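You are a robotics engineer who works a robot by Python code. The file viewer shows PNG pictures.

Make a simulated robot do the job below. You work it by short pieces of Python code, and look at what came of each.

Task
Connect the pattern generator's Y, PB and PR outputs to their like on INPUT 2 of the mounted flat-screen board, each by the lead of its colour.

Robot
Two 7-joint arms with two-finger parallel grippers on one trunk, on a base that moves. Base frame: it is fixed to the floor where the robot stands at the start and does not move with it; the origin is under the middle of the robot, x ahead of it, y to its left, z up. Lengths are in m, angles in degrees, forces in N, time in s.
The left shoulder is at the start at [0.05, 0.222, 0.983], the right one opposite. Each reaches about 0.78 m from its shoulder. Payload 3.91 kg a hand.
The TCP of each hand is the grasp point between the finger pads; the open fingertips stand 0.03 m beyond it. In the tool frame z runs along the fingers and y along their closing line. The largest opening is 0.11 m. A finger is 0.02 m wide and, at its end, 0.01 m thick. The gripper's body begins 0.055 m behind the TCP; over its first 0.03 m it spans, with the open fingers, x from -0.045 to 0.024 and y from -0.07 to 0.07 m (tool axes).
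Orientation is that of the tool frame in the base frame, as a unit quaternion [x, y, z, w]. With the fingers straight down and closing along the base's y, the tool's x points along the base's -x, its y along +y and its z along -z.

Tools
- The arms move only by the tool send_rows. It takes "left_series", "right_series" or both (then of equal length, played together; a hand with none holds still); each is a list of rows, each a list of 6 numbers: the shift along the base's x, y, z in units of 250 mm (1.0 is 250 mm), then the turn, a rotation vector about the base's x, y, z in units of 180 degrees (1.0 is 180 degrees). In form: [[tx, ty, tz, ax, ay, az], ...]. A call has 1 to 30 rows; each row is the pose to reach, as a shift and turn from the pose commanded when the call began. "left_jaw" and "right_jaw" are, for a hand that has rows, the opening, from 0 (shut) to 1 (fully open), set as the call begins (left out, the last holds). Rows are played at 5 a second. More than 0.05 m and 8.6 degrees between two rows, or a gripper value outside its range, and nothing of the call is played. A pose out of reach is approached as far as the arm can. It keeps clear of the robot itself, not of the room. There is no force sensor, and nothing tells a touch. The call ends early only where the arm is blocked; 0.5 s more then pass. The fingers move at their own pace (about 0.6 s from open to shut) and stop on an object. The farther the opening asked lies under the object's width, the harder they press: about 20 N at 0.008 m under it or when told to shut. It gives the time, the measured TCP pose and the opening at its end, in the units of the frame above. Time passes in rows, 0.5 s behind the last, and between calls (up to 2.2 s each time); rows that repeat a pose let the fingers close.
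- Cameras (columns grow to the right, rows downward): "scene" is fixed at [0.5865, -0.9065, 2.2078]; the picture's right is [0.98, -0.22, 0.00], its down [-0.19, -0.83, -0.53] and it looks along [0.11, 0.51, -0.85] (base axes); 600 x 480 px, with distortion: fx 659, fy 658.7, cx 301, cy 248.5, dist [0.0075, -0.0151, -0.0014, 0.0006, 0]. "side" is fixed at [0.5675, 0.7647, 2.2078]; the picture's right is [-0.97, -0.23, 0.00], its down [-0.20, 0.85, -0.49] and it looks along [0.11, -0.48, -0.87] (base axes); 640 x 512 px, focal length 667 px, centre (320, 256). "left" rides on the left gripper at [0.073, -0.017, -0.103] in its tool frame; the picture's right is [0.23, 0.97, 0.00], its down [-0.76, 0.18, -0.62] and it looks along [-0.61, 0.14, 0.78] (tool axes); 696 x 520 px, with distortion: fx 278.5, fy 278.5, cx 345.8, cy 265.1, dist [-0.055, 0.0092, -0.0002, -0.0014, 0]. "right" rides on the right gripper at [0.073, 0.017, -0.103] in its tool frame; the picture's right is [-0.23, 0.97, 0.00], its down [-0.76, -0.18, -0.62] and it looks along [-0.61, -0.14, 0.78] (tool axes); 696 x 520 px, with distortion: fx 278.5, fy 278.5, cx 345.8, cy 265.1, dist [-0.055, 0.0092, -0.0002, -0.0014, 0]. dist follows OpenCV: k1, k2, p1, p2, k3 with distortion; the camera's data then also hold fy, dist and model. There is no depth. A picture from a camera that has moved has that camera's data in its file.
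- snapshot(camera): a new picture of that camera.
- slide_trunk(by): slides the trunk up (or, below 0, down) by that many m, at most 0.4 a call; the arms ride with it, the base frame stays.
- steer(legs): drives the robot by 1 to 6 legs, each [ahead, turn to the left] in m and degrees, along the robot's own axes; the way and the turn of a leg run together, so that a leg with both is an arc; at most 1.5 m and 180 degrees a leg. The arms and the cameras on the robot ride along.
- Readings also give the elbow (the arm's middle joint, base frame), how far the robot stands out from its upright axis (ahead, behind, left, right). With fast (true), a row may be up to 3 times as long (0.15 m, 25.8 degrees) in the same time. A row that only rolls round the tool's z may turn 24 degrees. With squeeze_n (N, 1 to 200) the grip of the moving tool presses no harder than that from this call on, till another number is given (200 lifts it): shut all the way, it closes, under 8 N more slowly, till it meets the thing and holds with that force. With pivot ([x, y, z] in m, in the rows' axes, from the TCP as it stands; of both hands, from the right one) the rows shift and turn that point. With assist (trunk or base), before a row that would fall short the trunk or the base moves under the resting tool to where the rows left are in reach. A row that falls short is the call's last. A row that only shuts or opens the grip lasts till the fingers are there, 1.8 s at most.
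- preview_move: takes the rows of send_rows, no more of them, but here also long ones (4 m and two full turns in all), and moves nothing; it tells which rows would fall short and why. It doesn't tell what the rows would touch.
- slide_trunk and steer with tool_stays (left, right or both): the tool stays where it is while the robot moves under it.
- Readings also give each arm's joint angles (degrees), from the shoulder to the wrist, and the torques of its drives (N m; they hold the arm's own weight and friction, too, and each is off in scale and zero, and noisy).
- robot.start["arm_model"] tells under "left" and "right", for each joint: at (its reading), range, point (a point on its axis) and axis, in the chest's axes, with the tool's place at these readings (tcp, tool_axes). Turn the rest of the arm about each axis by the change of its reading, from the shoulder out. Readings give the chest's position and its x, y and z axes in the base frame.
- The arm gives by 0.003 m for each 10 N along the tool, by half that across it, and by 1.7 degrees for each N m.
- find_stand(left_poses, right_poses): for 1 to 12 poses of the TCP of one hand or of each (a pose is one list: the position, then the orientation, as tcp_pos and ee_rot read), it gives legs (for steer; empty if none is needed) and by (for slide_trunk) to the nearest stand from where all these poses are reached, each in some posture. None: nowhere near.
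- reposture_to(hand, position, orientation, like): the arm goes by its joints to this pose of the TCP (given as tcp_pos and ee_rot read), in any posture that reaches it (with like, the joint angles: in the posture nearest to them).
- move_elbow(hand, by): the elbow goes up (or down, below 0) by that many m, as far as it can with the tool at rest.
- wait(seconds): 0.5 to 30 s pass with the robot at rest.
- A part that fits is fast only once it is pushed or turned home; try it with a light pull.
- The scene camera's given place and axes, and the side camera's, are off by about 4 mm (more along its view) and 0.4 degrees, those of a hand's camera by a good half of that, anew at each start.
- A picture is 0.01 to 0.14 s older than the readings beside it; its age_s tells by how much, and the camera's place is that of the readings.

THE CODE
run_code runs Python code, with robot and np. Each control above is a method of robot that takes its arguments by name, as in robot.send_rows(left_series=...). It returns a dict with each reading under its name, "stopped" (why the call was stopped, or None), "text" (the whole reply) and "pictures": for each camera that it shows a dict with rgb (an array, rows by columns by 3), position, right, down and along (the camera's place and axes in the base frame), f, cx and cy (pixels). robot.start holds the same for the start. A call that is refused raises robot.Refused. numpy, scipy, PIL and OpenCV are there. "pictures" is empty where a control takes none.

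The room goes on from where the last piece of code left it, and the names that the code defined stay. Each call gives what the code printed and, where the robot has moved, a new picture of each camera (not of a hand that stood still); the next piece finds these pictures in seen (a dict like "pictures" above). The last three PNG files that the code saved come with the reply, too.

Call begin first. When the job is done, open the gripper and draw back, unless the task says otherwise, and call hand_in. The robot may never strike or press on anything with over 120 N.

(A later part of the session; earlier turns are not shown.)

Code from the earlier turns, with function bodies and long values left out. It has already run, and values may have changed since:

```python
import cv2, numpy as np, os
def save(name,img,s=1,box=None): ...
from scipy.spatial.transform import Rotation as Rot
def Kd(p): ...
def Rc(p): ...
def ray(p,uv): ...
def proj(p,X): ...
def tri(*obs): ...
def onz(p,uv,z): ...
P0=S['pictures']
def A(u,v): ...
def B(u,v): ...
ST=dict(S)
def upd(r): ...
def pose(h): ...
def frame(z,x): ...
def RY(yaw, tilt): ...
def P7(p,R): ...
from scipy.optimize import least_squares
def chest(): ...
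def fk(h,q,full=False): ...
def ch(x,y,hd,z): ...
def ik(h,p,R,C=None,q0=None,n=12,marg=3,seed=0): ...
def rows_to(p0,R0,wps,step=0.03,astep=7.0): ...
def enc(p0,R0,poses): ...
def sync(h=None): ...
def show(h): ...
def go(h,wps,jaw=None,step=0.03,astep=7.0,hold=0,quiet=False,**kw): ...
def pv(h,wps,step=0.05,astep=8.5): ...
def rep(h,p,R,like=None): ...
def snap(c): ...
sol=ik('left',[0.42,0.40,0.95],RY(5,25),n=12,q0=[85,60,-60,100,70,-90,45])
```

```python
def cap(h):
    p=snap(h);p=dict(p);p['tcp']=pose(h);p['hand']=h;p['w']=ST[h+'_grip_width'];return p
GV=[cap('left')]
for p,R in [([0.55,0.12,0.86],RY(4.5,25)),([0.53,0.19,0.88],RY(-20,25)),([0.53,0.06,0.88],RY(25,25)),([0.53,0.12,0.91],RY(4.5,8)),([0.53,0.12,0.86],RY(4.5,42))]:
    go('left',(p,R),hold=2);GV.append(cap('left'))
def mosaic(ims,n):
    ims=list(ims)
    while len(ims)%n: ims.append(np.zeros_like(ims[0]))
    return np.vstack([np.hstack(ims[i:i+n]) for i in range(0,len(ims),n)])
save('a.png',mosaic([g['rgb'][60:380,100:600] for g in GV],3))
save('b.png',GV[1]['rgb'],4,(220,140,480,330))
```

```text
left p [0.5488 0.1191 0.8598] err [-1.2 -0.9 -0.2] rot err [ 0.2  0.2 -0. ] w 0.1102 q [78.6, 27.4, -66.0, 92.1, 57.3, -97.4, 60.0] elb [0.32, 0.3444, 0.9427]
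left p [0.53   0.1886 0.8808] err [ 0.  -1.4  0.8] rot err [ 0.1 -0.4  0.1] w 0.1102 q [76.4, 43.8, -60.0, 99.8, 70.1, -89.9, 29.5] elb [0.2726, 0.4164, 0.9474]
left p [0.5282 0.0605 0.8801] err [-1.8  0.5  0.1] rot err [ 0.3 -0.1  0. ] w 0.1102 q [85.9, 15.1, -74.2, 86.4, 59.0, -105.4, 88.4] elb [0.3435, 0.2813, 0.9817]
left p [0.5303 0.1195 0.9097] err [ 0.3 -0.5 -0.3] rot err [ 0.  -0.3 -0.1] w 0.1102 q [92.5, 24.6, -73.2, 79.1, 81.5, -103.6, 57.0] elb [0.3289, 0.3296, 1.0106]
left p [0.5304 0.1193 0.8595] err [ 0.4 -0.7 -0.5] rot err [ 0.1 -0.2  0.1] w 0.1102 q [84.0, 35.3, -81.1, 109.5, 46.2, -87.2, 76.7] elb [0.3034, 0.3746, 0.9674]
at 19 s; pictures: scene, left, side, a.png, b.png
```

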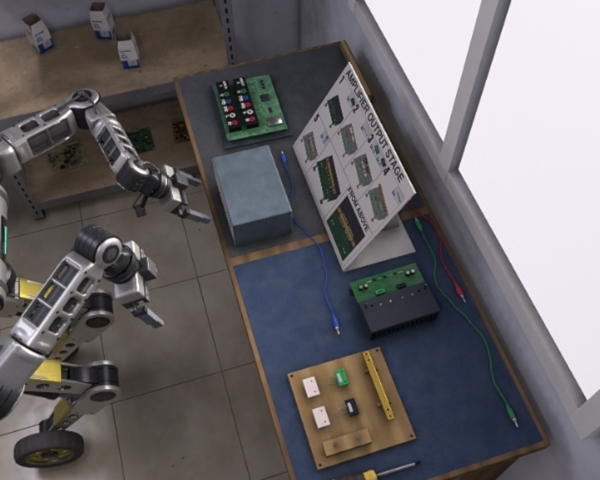

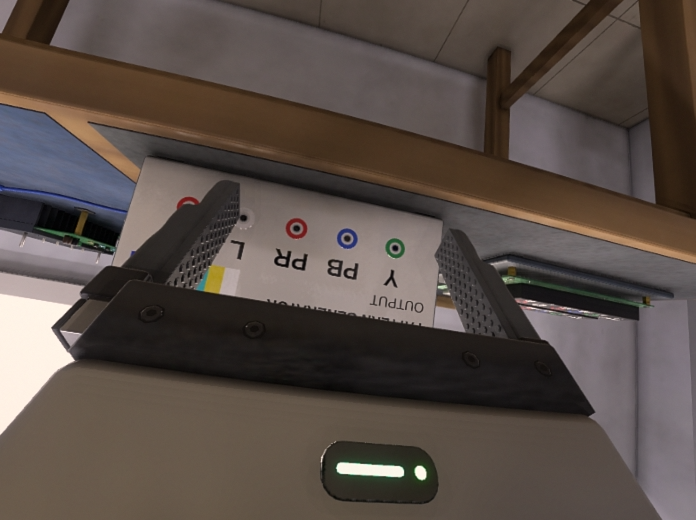

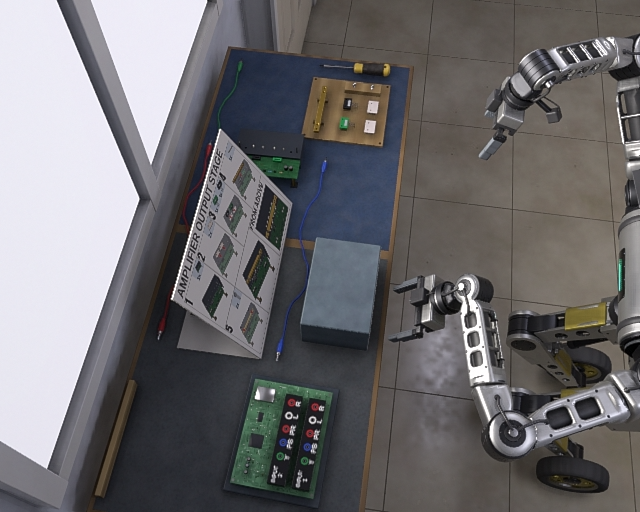

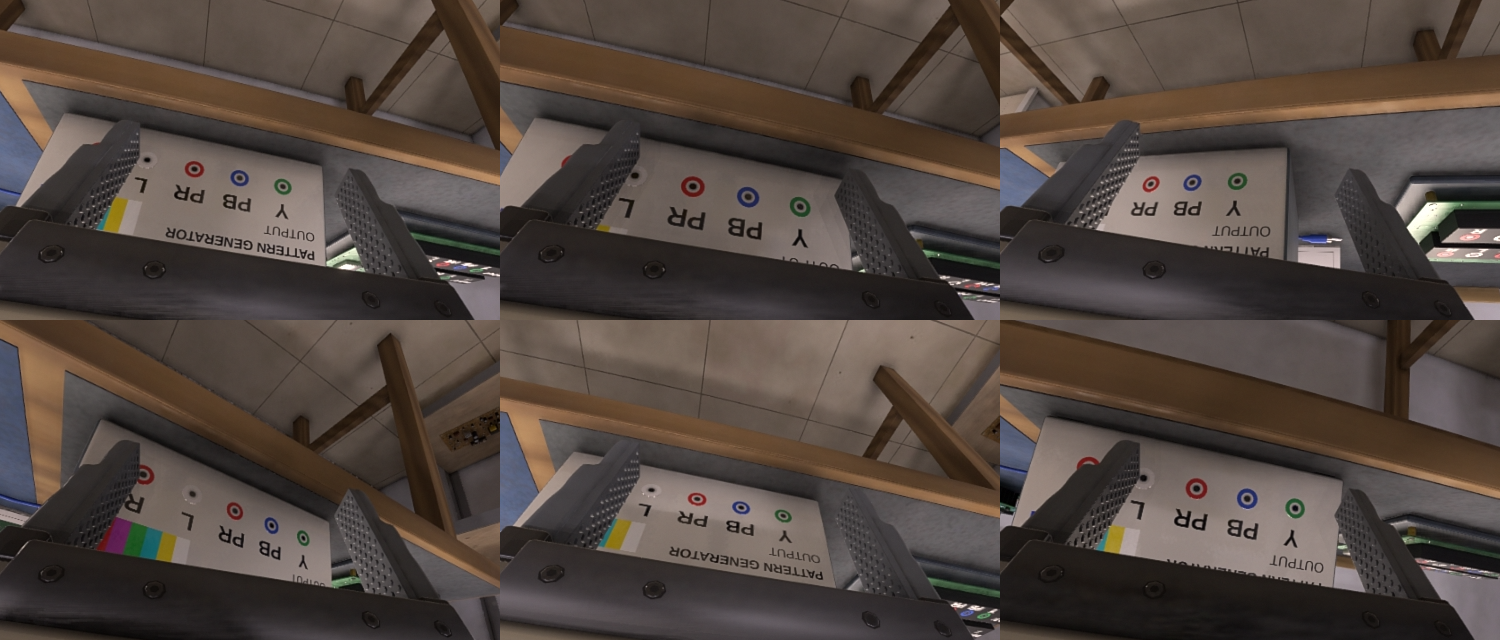

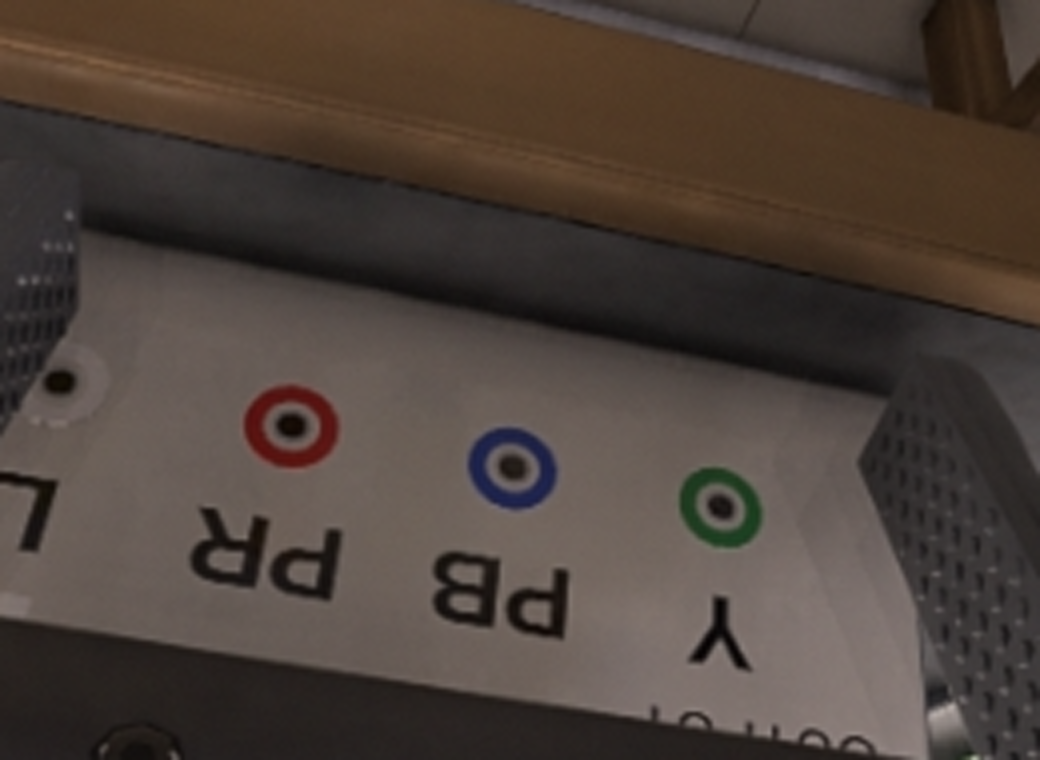

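```python
def cscore(img,c):
    f=img.astype(np.float32)+4;s=f.sum(2)
    i={'r':0,'g':1,'b':2}[c];o=[k for k in range(3) if k!=i]
    return (f[...,i]-np.maximum(f[...,o[0]],f[...,o[1]]))/s
def ringc(img,uv,c,r=16,up=6):
    u,v=int(round(uv[0])),int(round(uv[1]));sub=img[v-r:v+r+1,u-r:u+r+1]
    sub=cv2.resize(sub,None,fx=up,fy=up,interpolation=cv2.INTER_CUBIC)
    f=sub.astype(np.float32);i={'r':0,'g':1,'b':2}[c];o=[k for k in range(3) if k!=i]
    sc=f[...,i]-f[...,o].mean(2)
    sc=cv2.GaussianBlur(sc,(0,0),2)
    bg=np.median(sc);th=(bg+np.percentile(sc,97))/2
    cs,_=cv2.findContours((sc>th).astype(np.uint8),cv2.RETR_EXTERNAL,cv2.CHAIN_APPROX_NONE)
    cn=max(cs,key=cv2.contourArea);e=cv2.fitEllipse(cn)
    return np.array([u-r+(e[0][0]+.5)/up-.5,v-r+(e[0][1]+.5)/up-.5]),np.array(e[1])/up
g0={'g':[(283,186),(799,207),(1237,181),(303,538),(783,516),(1295,508)],'b':[(240,178),(748,197),(1192,183),(272,525),(741,508),(1247,499)],'r':[(194,169),(692,186),(1150,184),(235,511),(697,499),(1196,488)]}
GO={}
for c,l in g0.items():
    GO[c]=[]
    for i,(u,v) in enumerate(l):
        uv,ax=ringc(GV[i]['rgb'],(u%500+100,v%320+60),c);GO[c].append(uv)
    X,res=tri(*[(GV[i],GO[c][i]) for i in range(6)]);print(c,X,res*1000, ax, ax.max()/278.5*np.dot(X-GV[5]['position'],GV[5]['along']))
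for g in GV:
    p,R=g['tcp'];print(R.inv().apply(g['position']-p),R.inv().apply(g['along']),R.inv().apply(g['right']))
```

```text
g [0.5931 0.1697 0.8358] [0.6816 0.5574 0.7304 0.3069 0.245  0.3651] [18.7909 20.0418] 0.014631297024503455
b [0.5955 0.1336 0.8359] [0.7658 0.578  0.798  0.3173 0.279  0.3921] [19.9158 20.7627] 0.014749062514130946
r [0.598  0.0977 0.8359] [0.7843 0.6236 0.8306 0.3315 0.3143 0.3404] [20.6052 21.5685] 0.014900040427401014
[ 0.0728 -0.0163 -0.1035] [-0.6084  0.1409  0.781 ] [0.2261 0.9741 0.0005]
[ 0.0724 -0.0154 -0.1042] [-0.607   0.1418  0.782 ] [ 0.2272  0.9739 -0.0002]
[ 0.0737 -0.016  -0.104 ] [-0.6064  0.1413  0.7825] [ 0.226   0.9741 -0.0007]
[ 0.0728 -0.016  -0.1032] [-0.6062  0.1426  0.7824] [ 0.2279  0.9737 -0.0009]
[ 0.0729 -0.0166 -0.1042] [-0.6072  0.1424  0.7817] [ 0.2274  0.9738 -0.0008]
[ 0.0718 -0.0156 -0.1052] [-0.6048  0.1399  0.784 ] [0.2272 0.9738 0.0015]
at 19 s; pictures: none, as the robot has not moved
```

```python
save('a.png',P0['scene']['rgb'],4,(330,0,600,300))
save('b.png',P0['side']['rgb'],4,(0,0,280,320))
save('c.png',P0['scene']['rgb'],4,(380,200,600,480))
```

```text
at 19 s; pictures: a.png, b.png, c.png
```

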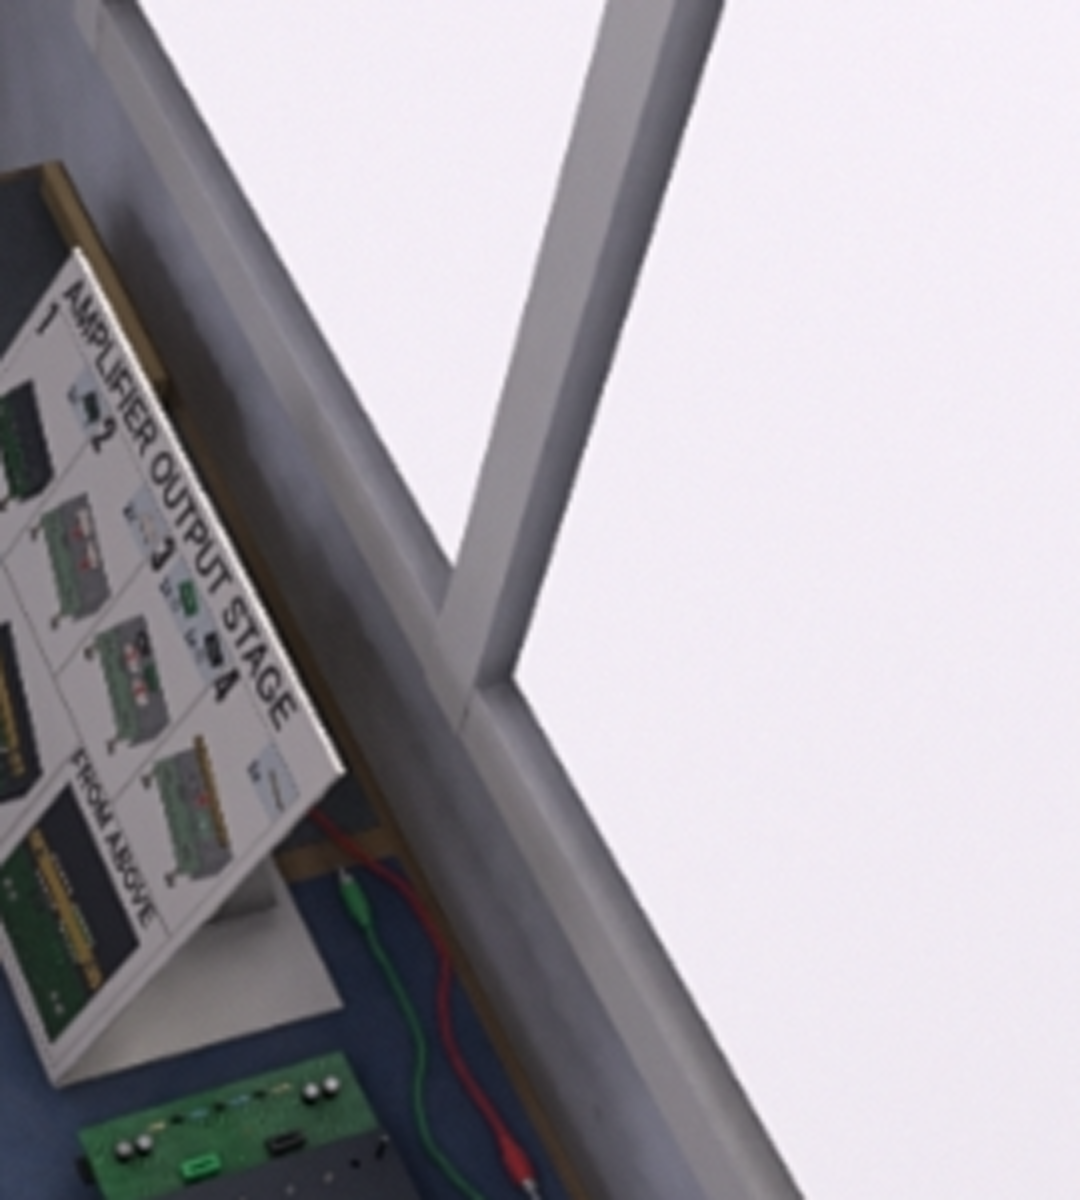

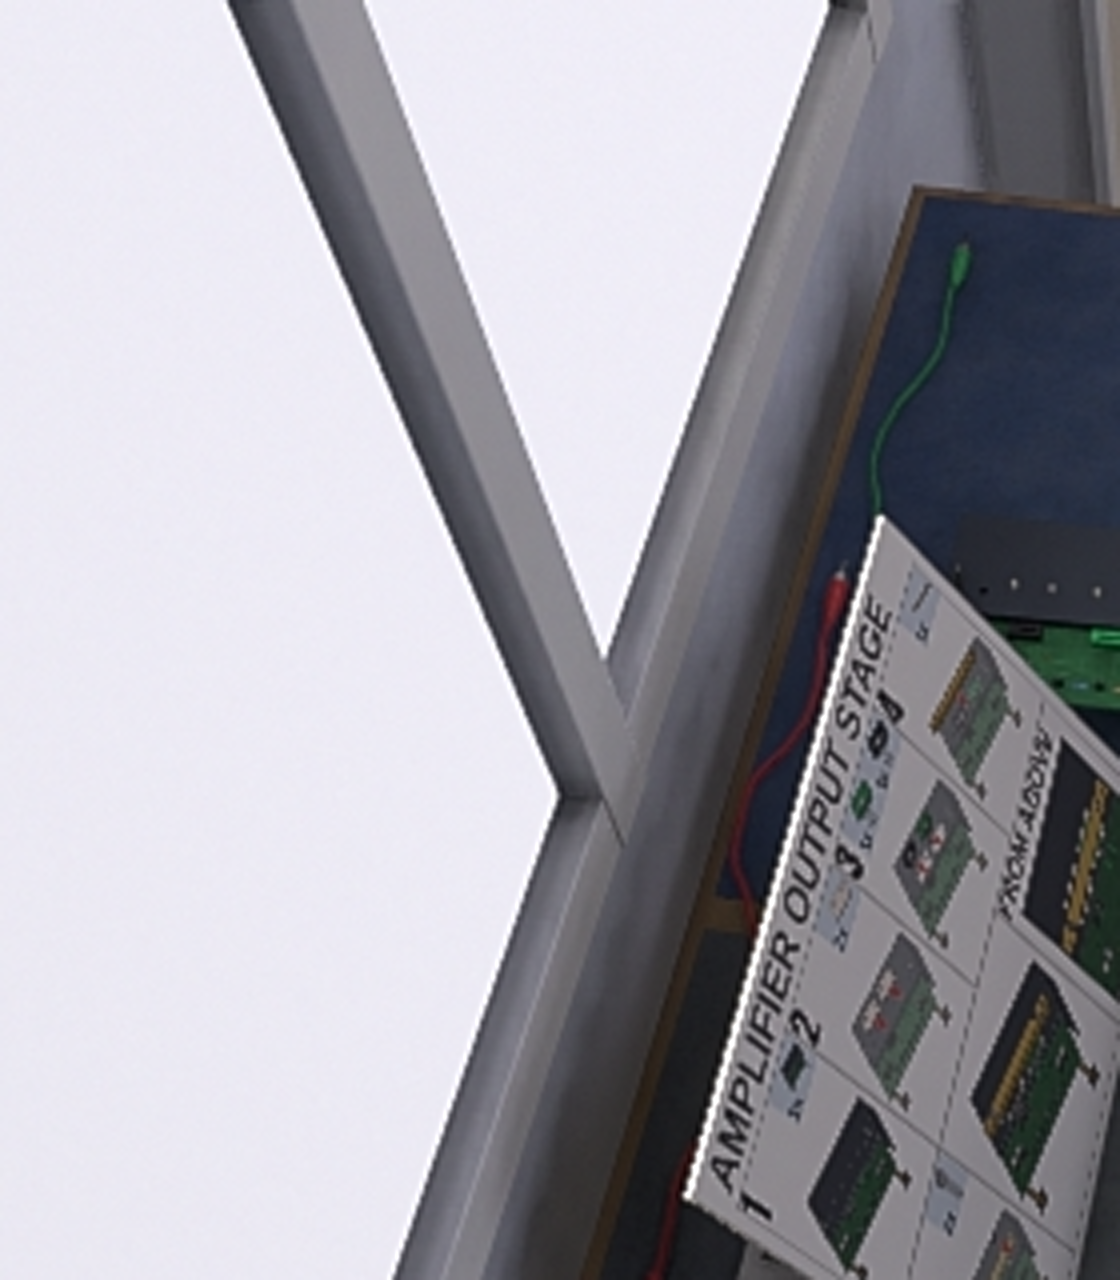

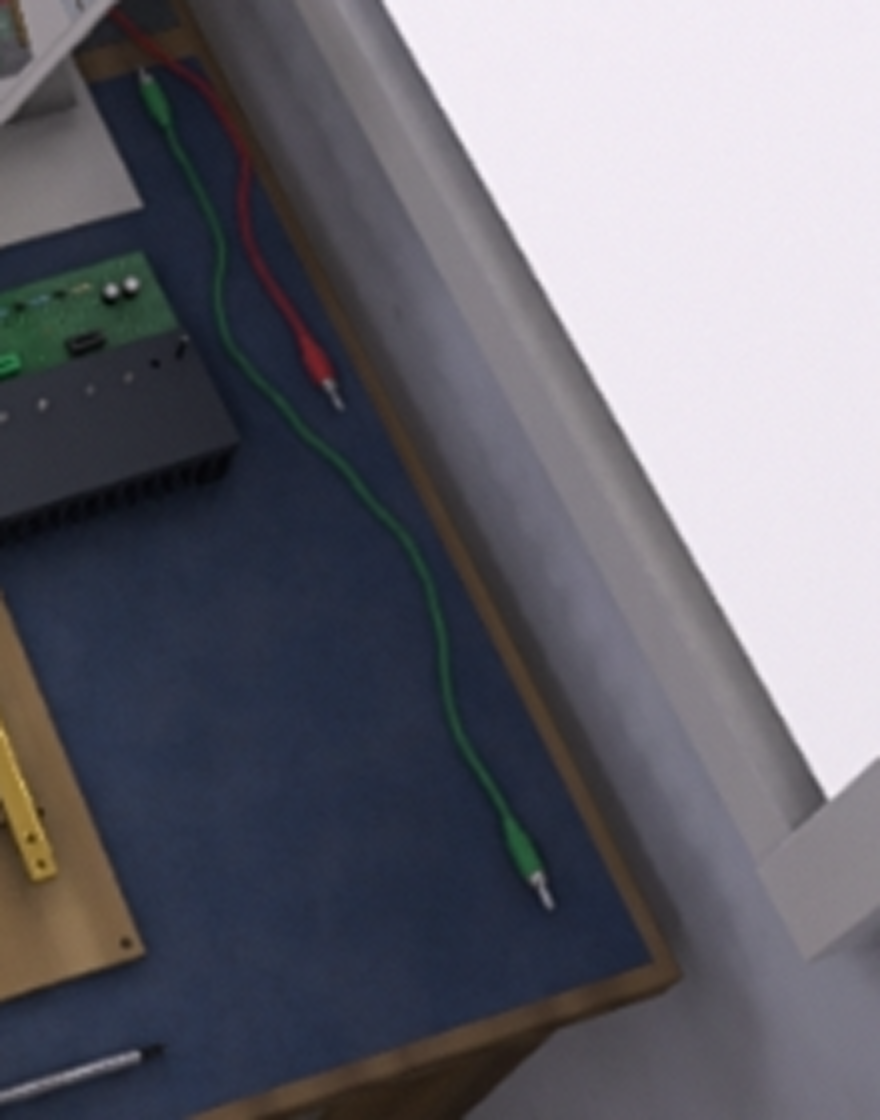

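```python
def C_(cam,box,s): return lambda u,v,P=None:((P or P0)[cam],(box[0]+(u+.5)/s-.5,box[1]+(v+.5)/s-.5))
a=C_('scene',(330,0),4);b=C_('side',(0,0),4);c=C_('scene',(380,200),4)
print('mullion +y front',tri(a(441,620),b(603,795)))
print('mullion -y front',tri(a(478,684),b(636,735)))
print('mullion +y glass',tri(a(454,570),b(559,797)))
print('mullion -y glass',tri(a(513,678),b(607,660)))
print('frame corner -y glass',tri(c(829,800),b(829,10)))
print('frame corner -y front',tri(c(762,872),b(866,12)))
print('amp corner',tri(c(238,441),b(960,520)))
for nm,uv in {'redtip':(341,408),'red front':(323,378),'red back':(303,335),'edge':(372,375),'green tip':(549,907),'gfront':(533,872),'gback':(508,815),'edge':(625,865),'edge2':(372,375)}.items(): print(nm,onz(*c(*uv),0.806))
```

```text
mullion +y front (array([1.1353, 0.0239, 0.9739]), array([0.0017, 0.0017]))
mullion -y front (array([ 1.139 , -0.0243,  0.9678]), array([0.0058, 0.0058]))
mullion +y glass (array([1.1475, 0.0436, 0.9949]), array([0.0005, 0.0005]))
mullion -y glass (array([ 1.1514, -0.0468,  1.0015]), array([0.0001, 0.0001]))
frame corner -y glass (array([ 1.2118, -0.6177,  0.9774]), array([0.0014, 0.0014]))
frame corner -y front (array([ 1.1852, -0.6382,  0.9585]), array([0.0084, 0.0084]))
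amp corner (array([ 1.0426, -0.3154,  0.8441]), array([0.0011, 0.0011]))
redtip [ 1.1234 -0.2912  0.806 ]
red front [ 1.1199 -0.2698  0.806 ]
red back [ 1.1181 -0.2393  0.806 ]
edge [ 1.1774 -0.5868  0.806 ]
green tip [ 1.1286 -0.5993  0.806 ]
gfront [ 1.1275 -0.5796  0.806 ]
gback [ 1.1263 -0.5469  0.806 ]
edge2 [ 1.1492 -0.2743  0.806 ]
at 19 s; pictures: none, as the robot has not moved
```

```python
go('left',[([0.45,0.15,0.92],RY(0,20)),([0.42,0.13,0.98],RY(0,0))],jaw=0.11)
Rv=RY(70,50)
print(ik('right',[0.40,-0.03,1.08],Rv,q0=ST['right_joint angles'],n=3))
pv('right',(np.array([0.40,-0.05,1.08]),Rv))
```

```text
left p [0.4193 0.1321 0.9809] err [-0.7  2.1  0.9] rot err [-0.1 -0.  -0.2] w 0.012 q [107.1, 34.1, -78.4, 96.5, 107.4, -108.8, 66.5] elb [0.2951, 0.3731, 1.0724]
[(array([ 144.,   42., -113.,  110.,  -39.,   43.,  166.]), 6.249531861484144, array([ 0.1945, -0.4085,  1.1762])), (array([  82.,   25.,  -33.,  110.,  -90.,   94., -169.]), 3.000000000021771, array([ 0.3249, -0.336 ,  0.9698]))]
every row is in reach
at 21 s; pictures: scene, left, side
```

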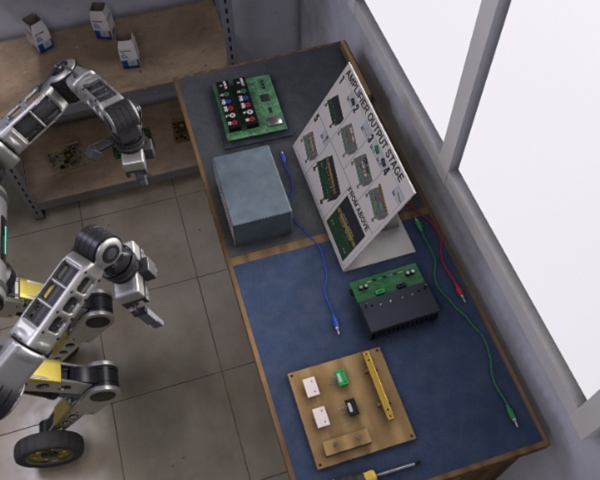

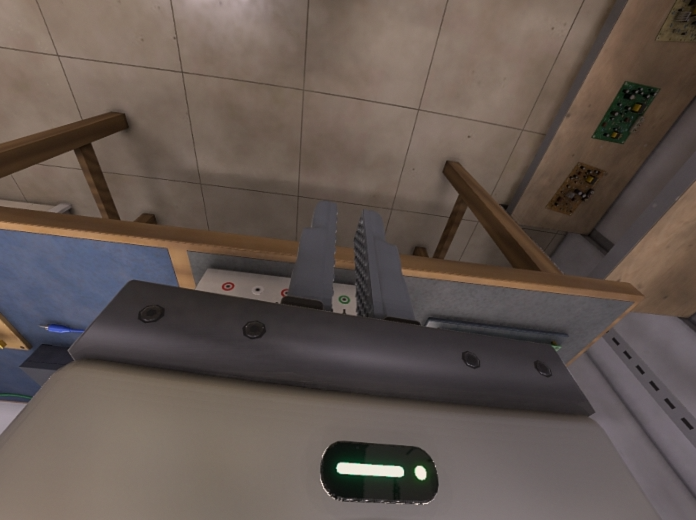

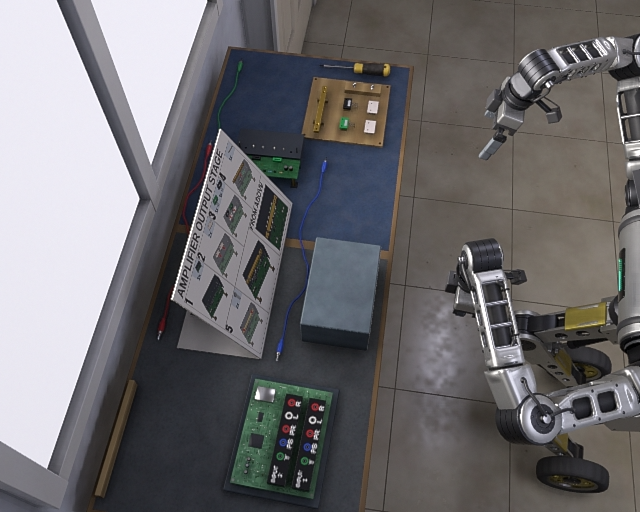

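```python
def lst(nm,h,p,R,C=None,n=14):
    print(nm)
    for s in ik(h,p,R,C,n=n)[:4]: print('    ',s[0],round(s[1]),s[2])
lst('view','right',[0.40,-0.05,1.08],RY(80,45))
lst('gen ins tilt30','right',[0.56,0.10,0.85],RY(4,30),ch(0.1,0.2,0,0.98))
lst('gen ins tilt0','right',[0.56,0.10,0.86],RY(4,0),ch(0.1,0.2,0,0.98))
lst('gen ins tilt0 rev','right',[0.56,0.10,0.86],RY(184,0),ch(0.1,0.2,0,0.98))
Cs=ch(0.43,-0.17,10,0.98)
lst('red diag','right',[1.11,-0.265,0.825],RY(45,35),Cs)
lst('rake','right',[1.13,-0.265,0.825],RY(4,25),Cs)
lst('vertical grasp tip -y','right',[1.06,-0.3,0.83],RY(-86,0),Cs)
lst('vertical grasp tip -y rev','right',[1.06,-0.3,0.83],RY(94,0),Cs)
```

```text
view
     [102.  40. -61. 103. 116. -78.  -8.] 37 [ 0.2816 -0.4011  1.0517]
     [ 132.   44. -100.  103.  -40.   60.  157.] 15 [ 0.2213 -0.415   1.1433]
     [-32. 141.  58. 103. -22.  53. 143.] 6 [ 0.1857 -0.3977  1.1929]
gen ins tilt30
     [ 106.   37. -101.  118. -109.   76.  -99.] 26 [ 0.3917 -0.184   1.0463]
     [102.  37. -96. 118.  69. -80.  79.] 26 [ 0.3942 -0.1861  1.0297]
     [  76.   34.  -67.  118.   56. -100.   69.] 15 [ 0.401  -0.1731  0.9239]
gen ins tilt0
     [ 112.   27. -107.   93.  110.  -83.   57.] 32 [ 0.4048 -0.1418  1.0787]
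     [ 109.   28. -102.   93.  -74.   86. -122.] 29 [ 0.4086 -0.1455  1.0629]
gen ins tilt0 rev
     [ 111.   28. -105.   93.  -72.   84.   58.] 31 [ 0.4065 -0.1434  1.0722]
     [  99.   29.  -90.   93.   98.  -95. -120.] 20 [ 0.4163 -0.149   1.0241]
red diag
     [ 78.  36. -67.  65.  80. -65. -10.] 50 [ 0.7906 -0.4924  0.9358]
     [ 64.  25. -34.  65.  56. -81. -16.] 34 [ 0.7876 -0.4517  0.8749]
     [ 110.   32. -129.   65.  -51.   39.  161.] 11 [ 0.7894 -0.4777  1.0555]
     [  66.   28.  -39.   65. -120.   78.  165.] 7 [ 0.7883 -0.4609  0.8837]
rake
     [ 94.  24. -96.  52.  81. -69.  37.] 46 [ 0.8108 -0.4326  0.9987]
     [ 82.  22. -67.  52.  58. -80.  33.] 35 [ 0.811  -0.4254  0.949 ]
     [  94.   24.  -96.   52.  -99.   69. -143.] 29 [ 0.8109 -0.4325  0.9989]
     [ 110.  -20.  137.   52. -124.  -50.  -16.] 3 [ 0.7702 -0.2455  1.0644]
vertical grasp tip -y
     [  98.   25. -100.   49.  -81.   90.  -61.] 25 [ 0.8078 -0.4403  1.0155]
     [ 98.  25. -98.  49.  98. -91. 119.] 24 [ 0.808  -0.4406  1.0135]
     [  78.  -16.   46.   49.  -53. -110.   75.] 5 [ 0.7875 -0.2619  0.9325]
     [ 107.  -19.  123.   49.   59.   81. -107.] 4 [ 0.7772 -0.2529  1.054 ]
vertical grasp tip -y rev
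     [ 101.   25. -107.   49.  -75.   88.  118.] 27 [ 0.8066 -0.4381  1.0268]
     [ 96.  26. -95.  49.  96. -92. -61.] 23 [ 0.8085 -0.4411  1.0078]
     [ 105.  -20.  118.   49. -115.  -83. -108.] 3 [ 0.7772 -0.2481  1.0453]
at 21 s; pictures: none, as the robot has not moved
```

```python
s=ik('right',[0.45,-0.25,1.03],RY(30,35),q0=[100,40,-80,100,90,-80,20],n=1);print(s)
rep('right',[0.45,-0.25,1.03],RY(30,35),like=s[0][0])
go('right',([0.40,-0.04,1.04],RY(85,45)),hold=2)
V1=cap('right');LP1=pose('left')
save('a.png',V1['rgb'],3,(150,60,550,360))
```

```text
[(array([112.,  66., -77., 110., 100., -84.,  18.]), 31.379710254304783, array([ 0.1774, -0.4859,  1.0489]))]
right p [ 0.4491 -0.2502  1.0284] err [-0.9 -0.2 -1.6] rot err [ 0.1 -0.2  0. ] w 0.1099 q [108.2, 65.8, -73.1, 109.7, 98.8, -84.9, 17.9] elb [0.1794, -0.4869, 1.0417]
right p [ 0.3984 -0.0415  1.0406] err [-1.6 -1.5  0.6] rot err [-0.1 -0.1  0.2] w 0.1099 q [100.7, 41.6, -66.7, 105.2, 118.8, -73.0, -14.8] elb [0.2815, -0.4079, 1.0399]
at 28 s; pictures: scene, right, side, a.png
```

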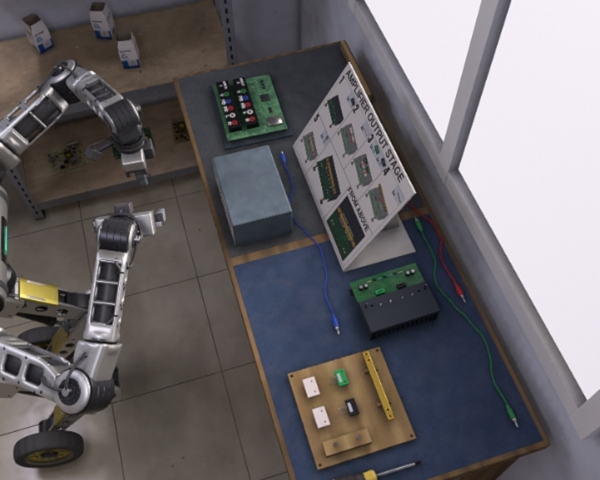

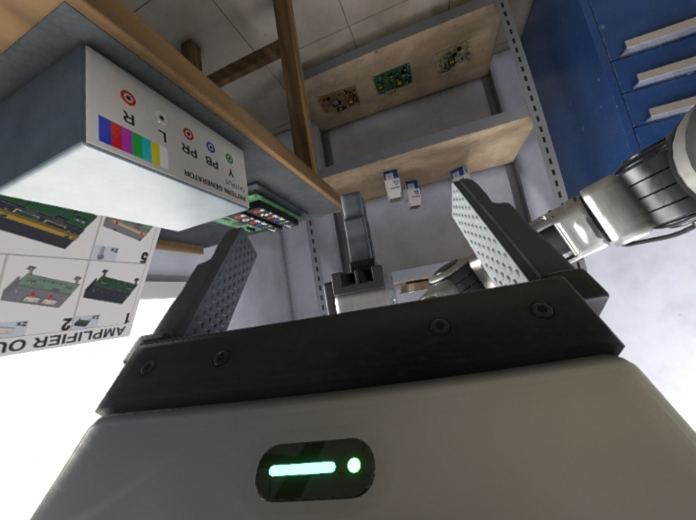

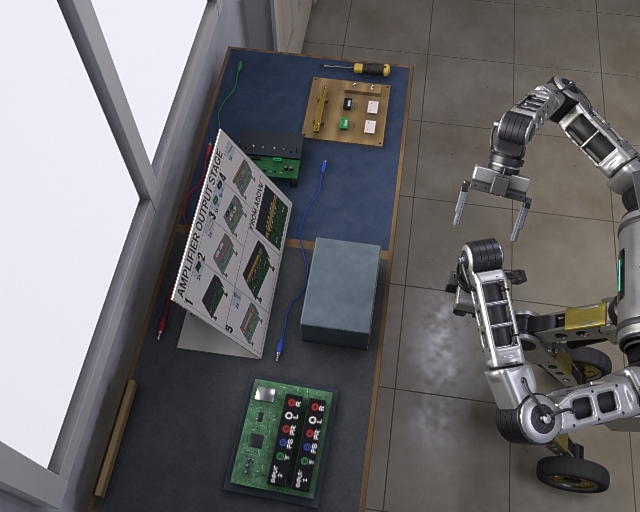

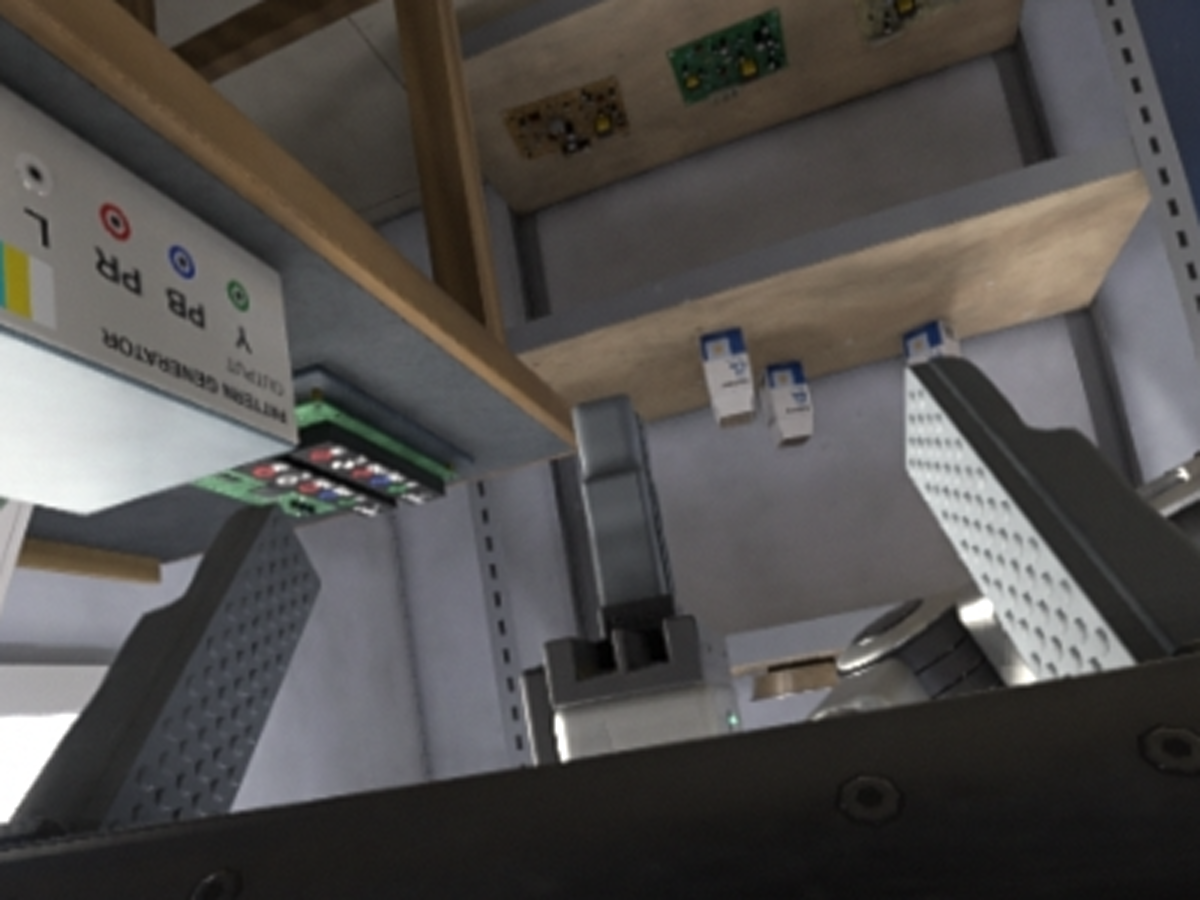

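```python
go('left',([0.45,0.42,1.0],RY(0,20)),jaw=1.0)
RV=[V1]
for p,R in [([0.50,0.06,0.93],RY(50,30)),([0.54,0.09,0.87],RY(40,30)),([0.53,0.10,0.87],RY(15,25)),([0.51,0.12,0.88],RY(5,40)),([0.53,0.09,0.92],RY(20,10))]:
    r=go('right',(p,R),hold=2)
    if r['stopped']: break
    RV.append(cap('right'))
save('a.png',mosaic([g['rgb'][60:380,100:600] for g in RV],3))
```

```text
left p [0.4498 0.4193 1.0006] err [-0.2 -0.7  0.6] rot err [-0.3  0.1 -0.3] w 0.1102 q [112.6, 72.8, -81.7, 92.9, 91.7, -100.6, 20.1] elb [0.1463, 0.5005, 1.0333]
right p [0.5011 0.0596 0.9307] err [ 1.1 -0.4  0.7] rot err [0.3 0.1 0.1] w 0.1099 q [103.5, 15.1, -88.8, 86.7, 91.0, -67.6, 24.2] elb [0.337, -0.2813, 1.0643]
right p [0.5401 0.0901 0.8703] err [0.1 0.1 0.3] rot err [0.2 0.1 0.2] w 0.1099 q [97.9, 6.0, -93.5, 75.1, 82.9, -63.4, 32.5] elb [0.3444, -0.2322, 1.0339]
right p [0.5294 0.0996 0.87  ] err [-0.6 -0.4  0. ] rot err [0.1 0.1 0.1] w 0.1099 q [101.8, -3.0, -96.6, 68.9, 82.4, -74.0, 59.2] elb [0.3379, -0.187, 1.0494]
right p [0.508  0.1207 0.8793] err [-2.   0.7 -0.7] rot err [0.3 0.1 0.2] w 0.1099 q [105.7, -5.9, -101.1, 80.0, 67.3, -74.7, 86.9] elb [0.3345, -0.1708, 1.0653]
right p [0.5279 0.0897 0.9191] err [-2.1 -0.3 -0.9] rot err [-0.2  0.1  0.1] w 0.1099 q [104.1, -9.4, -89.4, 48.0, 95.3, -90.1, 37.7] elb [0.3294, -0.1561, 1.0663]
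at 38 s; pictures: scene, right, left, side, a.png
```

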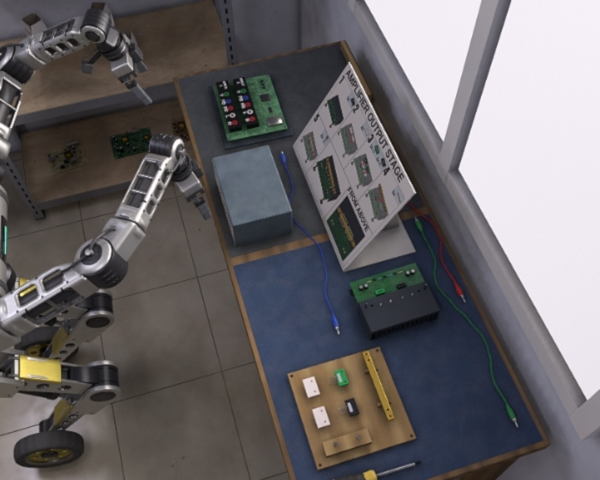

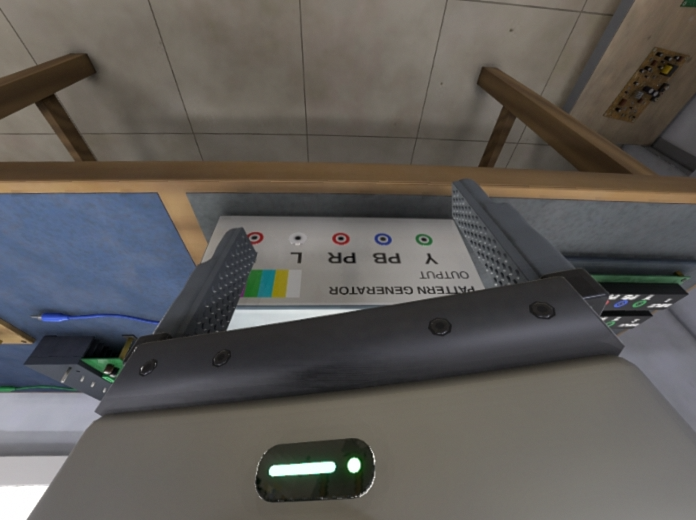

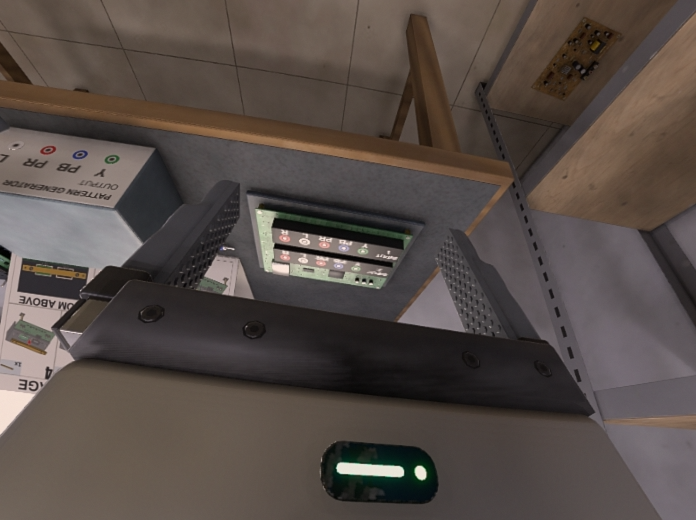

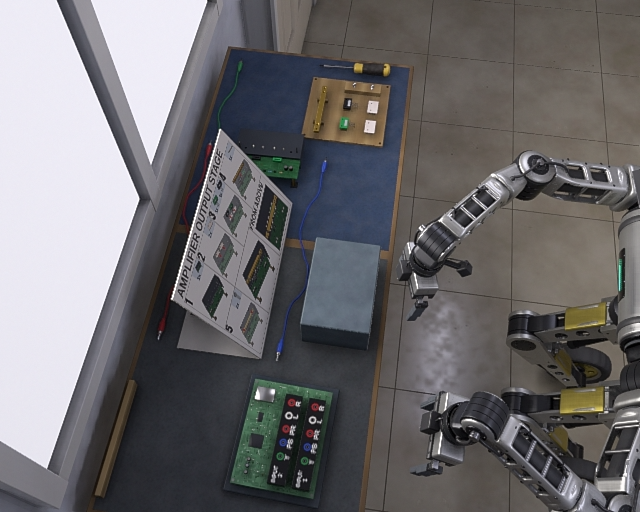

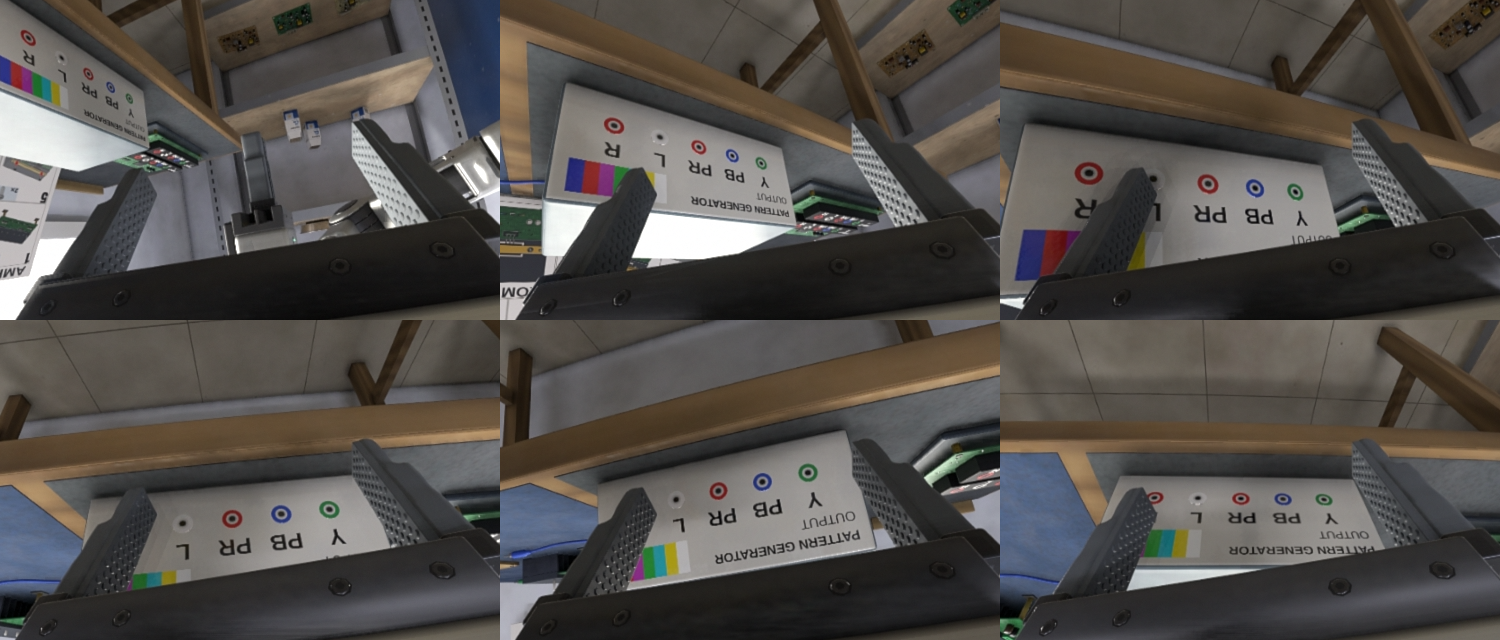

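```python
GEN0={c:tri(*[(GV[i],GO[c][i]) for i in range(6)])[0] for c in 'gbr'}
RO={}
for c in 'gbr':
    RO[c]=[ringc(g['rgb'],proj(g,GEN0[c]),c,r=15)[0] for g in RV]
    X,res=tri(*zip(RV,RO[c]));print(c,X,res*1000,(X-GEN0[c])*1000)
def toolcam(h):
    L=[g for g in (GV if h=='left' else RV)]
    t=np.mean([g['tcp'][1].inv().apply(g['position']-g['tcp'][0]) for g in L],0)
    R=Rot.from_matrix([g['tcp'][1].inv().as_matrix()@Rc(g) for g in L]).mean()
    return t,R
TC0={h:toolcam(h) for h in ('left','right')}
for h in TC0: print(h,TC0[h][0],TC0[h][1].as_matrix().T)
def tcam(h,TC=None):
    t,R=(TC or TC0)[h];M=R.as_matrix();g=dict(GV[0] if h=='left' else RV[0]);g.update(position=t,right=M[:,0],down=M[:,1],along=M[:,2]);return g
ims=[]
for h,img in (('left',GV[5]['rgb']),('right',RV[1]['rgb'])):
    g=tcam(h)
    for sy in (-1,1):
        uv=proj(g,[[sx*0.01,sy*0.055,0.03] for sx in (-1,1)]+[[0.01,sy*0.065,0.03]]);print(h,sy,uv)
        c0=uv.mean(0).astype(int);sub=cv2.resize(img[c0[1]-25:c0[1]+35,c0[0]-30:c0[0]+30],None,fx=10,fy=10,interpolation=cv2.INTER_CUBIC)
        sub=(255*(sub/255.)**0.6).astype(np.uint8)
        for q in uv: cv2.circle(sub,tuple(((q-c0+[30,25]+.5)*10).astype(int).tolist()),3,(255,0,0),-1)
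        ims.append(sub)
save('a.png',mosaic(ims,2))
```

```text
g [0.5945 0.1699 0.8332] [0.3136 0.5041 0.7093 0.4812 0.3784 0.6717] [ 1.4147  0.1804 -2.618 ]
b [0.5969 0.1336 0.8335] [0.1338 0.4935 0.5308 0.5476 0.4047 0.6599] [ 1.3776 -0.0691 -2.342 ]
r [0.5993 0.0973 0.8337] [0.138  0.4223 0.5142 0.5722 0.4575 0.7043] [ 1.325  -0.3988 -2.1262]
left [ 0.0727 -0.016  -0.1041] [[ 0.227   0.9739 -0.0001]
 [-0.7619  0.1775 -0.623 ]
 [-0.6067  0.1415  0.7823]]
right [ 0.0725  0.0173 -0.1021] [[-0.2269  0.9739  0.0004]
 [-0.7614 -0.1771 -0.6236]
 [-0.6072 -0.1418  0.7818]]
left -1 [[240.8195 214.4517]
 [240.9916 179.622 ]
 [220.5947 175.4496]]
left 1 [[430.1581 251.8582]
 [444.7395 223.3569]
 [460.948  227.002 ]]
right -1 [[258.2259 253.637 ]
 [243.1741 224.9642]
 [226.7611 228.615 ]]
right 1 [[448.9929 216.2154]
 [448.6649 181.2192]
 [469.1355 177.0582]]
at 38 s; pictures: a.png
```

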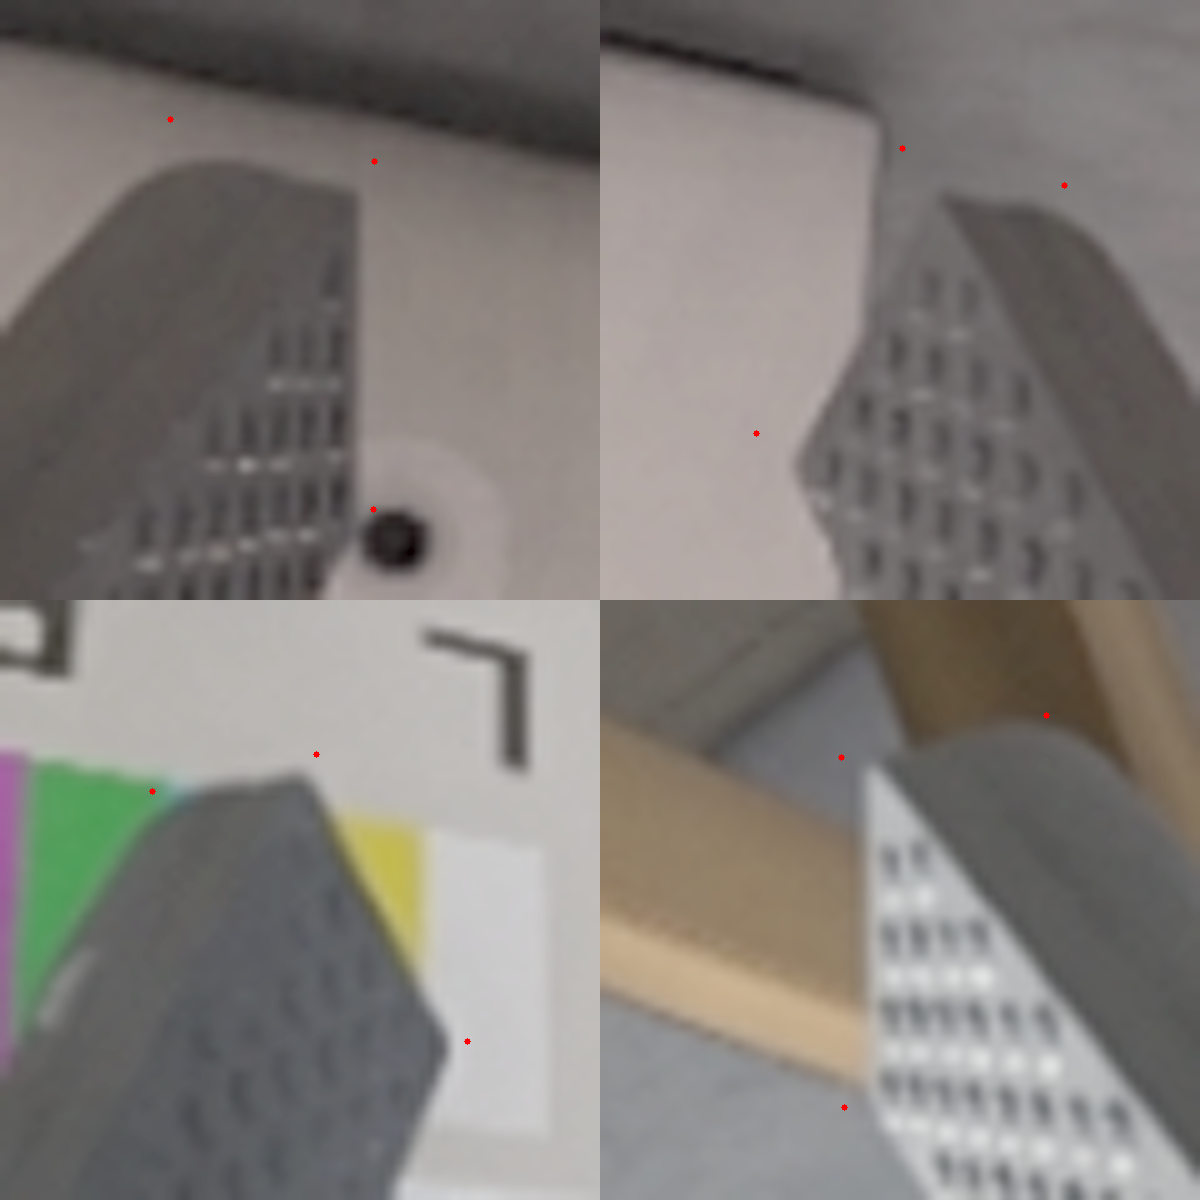

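```python
FT={'left':[((1,-1),(234,189),(358,193)),((-1,-1),(234,189),(354,540)),((1,1),(445,234),(342,195)),((-1,1),(445,234),(195,468))],
    'right':[((1,-1),(242,235),(303,173)),((-1,-1),(242,235),(449,450)),((1,1),(455,191),(266,163)),((-1,1),(455,191),(268,488))]}
def mkcam(base,p,R,t,Rm):
    M=(R*Rm).as_matrix();g=dict(base);g.update(position=p+R.apply(t),right=M[:,0],down=M[:,1],along=M[:,2]);return g
def tcp_from_cam(g,h):
    t,Rm=TC0[h];R=Rot.from_matrix(Rc(g))*Rm.inv();return g['position']-R.apply(t),R
def run_ba(mode):
    views=[('left',g,{c:GO[c][i] for c in 'gbr'}) for i,g in enumerate(GV)]+[('right',g,{c:RO[c][i] for c in 'gbr'}) for i,g in enumerate(RV)]
    def un(x):
        TC={h:(TC0[h][0]+x[6*i:6*i+3]/1000,TC0[h][1]*Rot.from_rotvec(np.radians(x[6*i+3:6*i+6]))) for i,h in enumerate(('left','right'))}
        G={c:GEN0[c]+x[12+3*i:15+3*i]/1000 for i,c in enumerate('gbr')}
        return TC,G,x[21:24],x[24:].reshape(-1,6)
    def f(x):
        TC,G,fg,dv=un(x);r=[]
        for i in (0,6): r+=list(x[i:i+3]/2)+list(x[i+3:i+6]/0.25)
        r+=list(fg/1.0)
        for (h,g,o),d in zip(views,dv):
            p,R=g['tcp'] if mode=='tcp' else tcp_from_cam(g,h)
            cam=mkcam(g,p+d[:3]/1000,Rot.from_rotvec(np.radians(d[3:]))*R,*TC[h])
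            for c in o: r+=list((proj(cam,G[c])-o[c])/0.15)
            r+=list(d[:3]/0.5)+list(d[3:]/0.1)
        for h in FT:
            cam=tcam(h,TC)
            for (sx,sy),c0,xy in FT[h]:
                uv=np.array(c0)-[30,25]+np.array(xy)/10-.5
                r+=list((proj(cam,[sx*(0.01+fg[0]/1000),sy*(0.055+fg[1]/1000),0.03+fg[2]/1000])-uv)/0.4)
        return np.array(r)
    s=least_squares(f,np.zeros(24+6*len(views)))
    TC,G,fg,dv=un(s.x);print(mode,'cost',s.cost,'\n mounts',s.x[:12],'fing',fg,'\n pose noise rms',dv.std(0),'\n',G)
    return TC,G
ra=run_ba('tcp');rb=run_ba('cam')
```

```text
tcp cost 26.185594971614936 
 mounts [ 0.1842 -0.6421  2.7222 -0.0918 -0.0397 -0.058  -0.4681 -0.2964  0.9044 -0.0967 -0.0093  0.254 ] fing [-0.4621  0.5443 -0.9887] 
 pose noise rms [0.3845 0.3609 0.4799 0.0349 0.0377 0.0225] 
 {'g': array([0.5934, 0.1688, 0.8343]), 'b': array([0.5959, 0.1329, 0.8343]), 'r': array([0.5984, 0.0971, 0.8343])}
cam cost 18.407322068351206 
 mounts [ 0.5118 -0.941   2.7544 -0.1601  0.0282 -0.0607 -0.4432 -0.135   0.649  -0.0165 -0.0579  0.2409] fing [-0.4343  0.7228 -0.6937] 
 pose noise rms [0.246  0.2986 0.358  0.0234 0.026  0.0239] 
 {'g': array([0.5935, 0.1689, 0.8341]), 'b': array([0.5959, 0.1329, 0.8341]), 'r': array([0.5984, 0.097 , 0.8342])}
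at 38 s; pictures: none, as the robot has not moved
```

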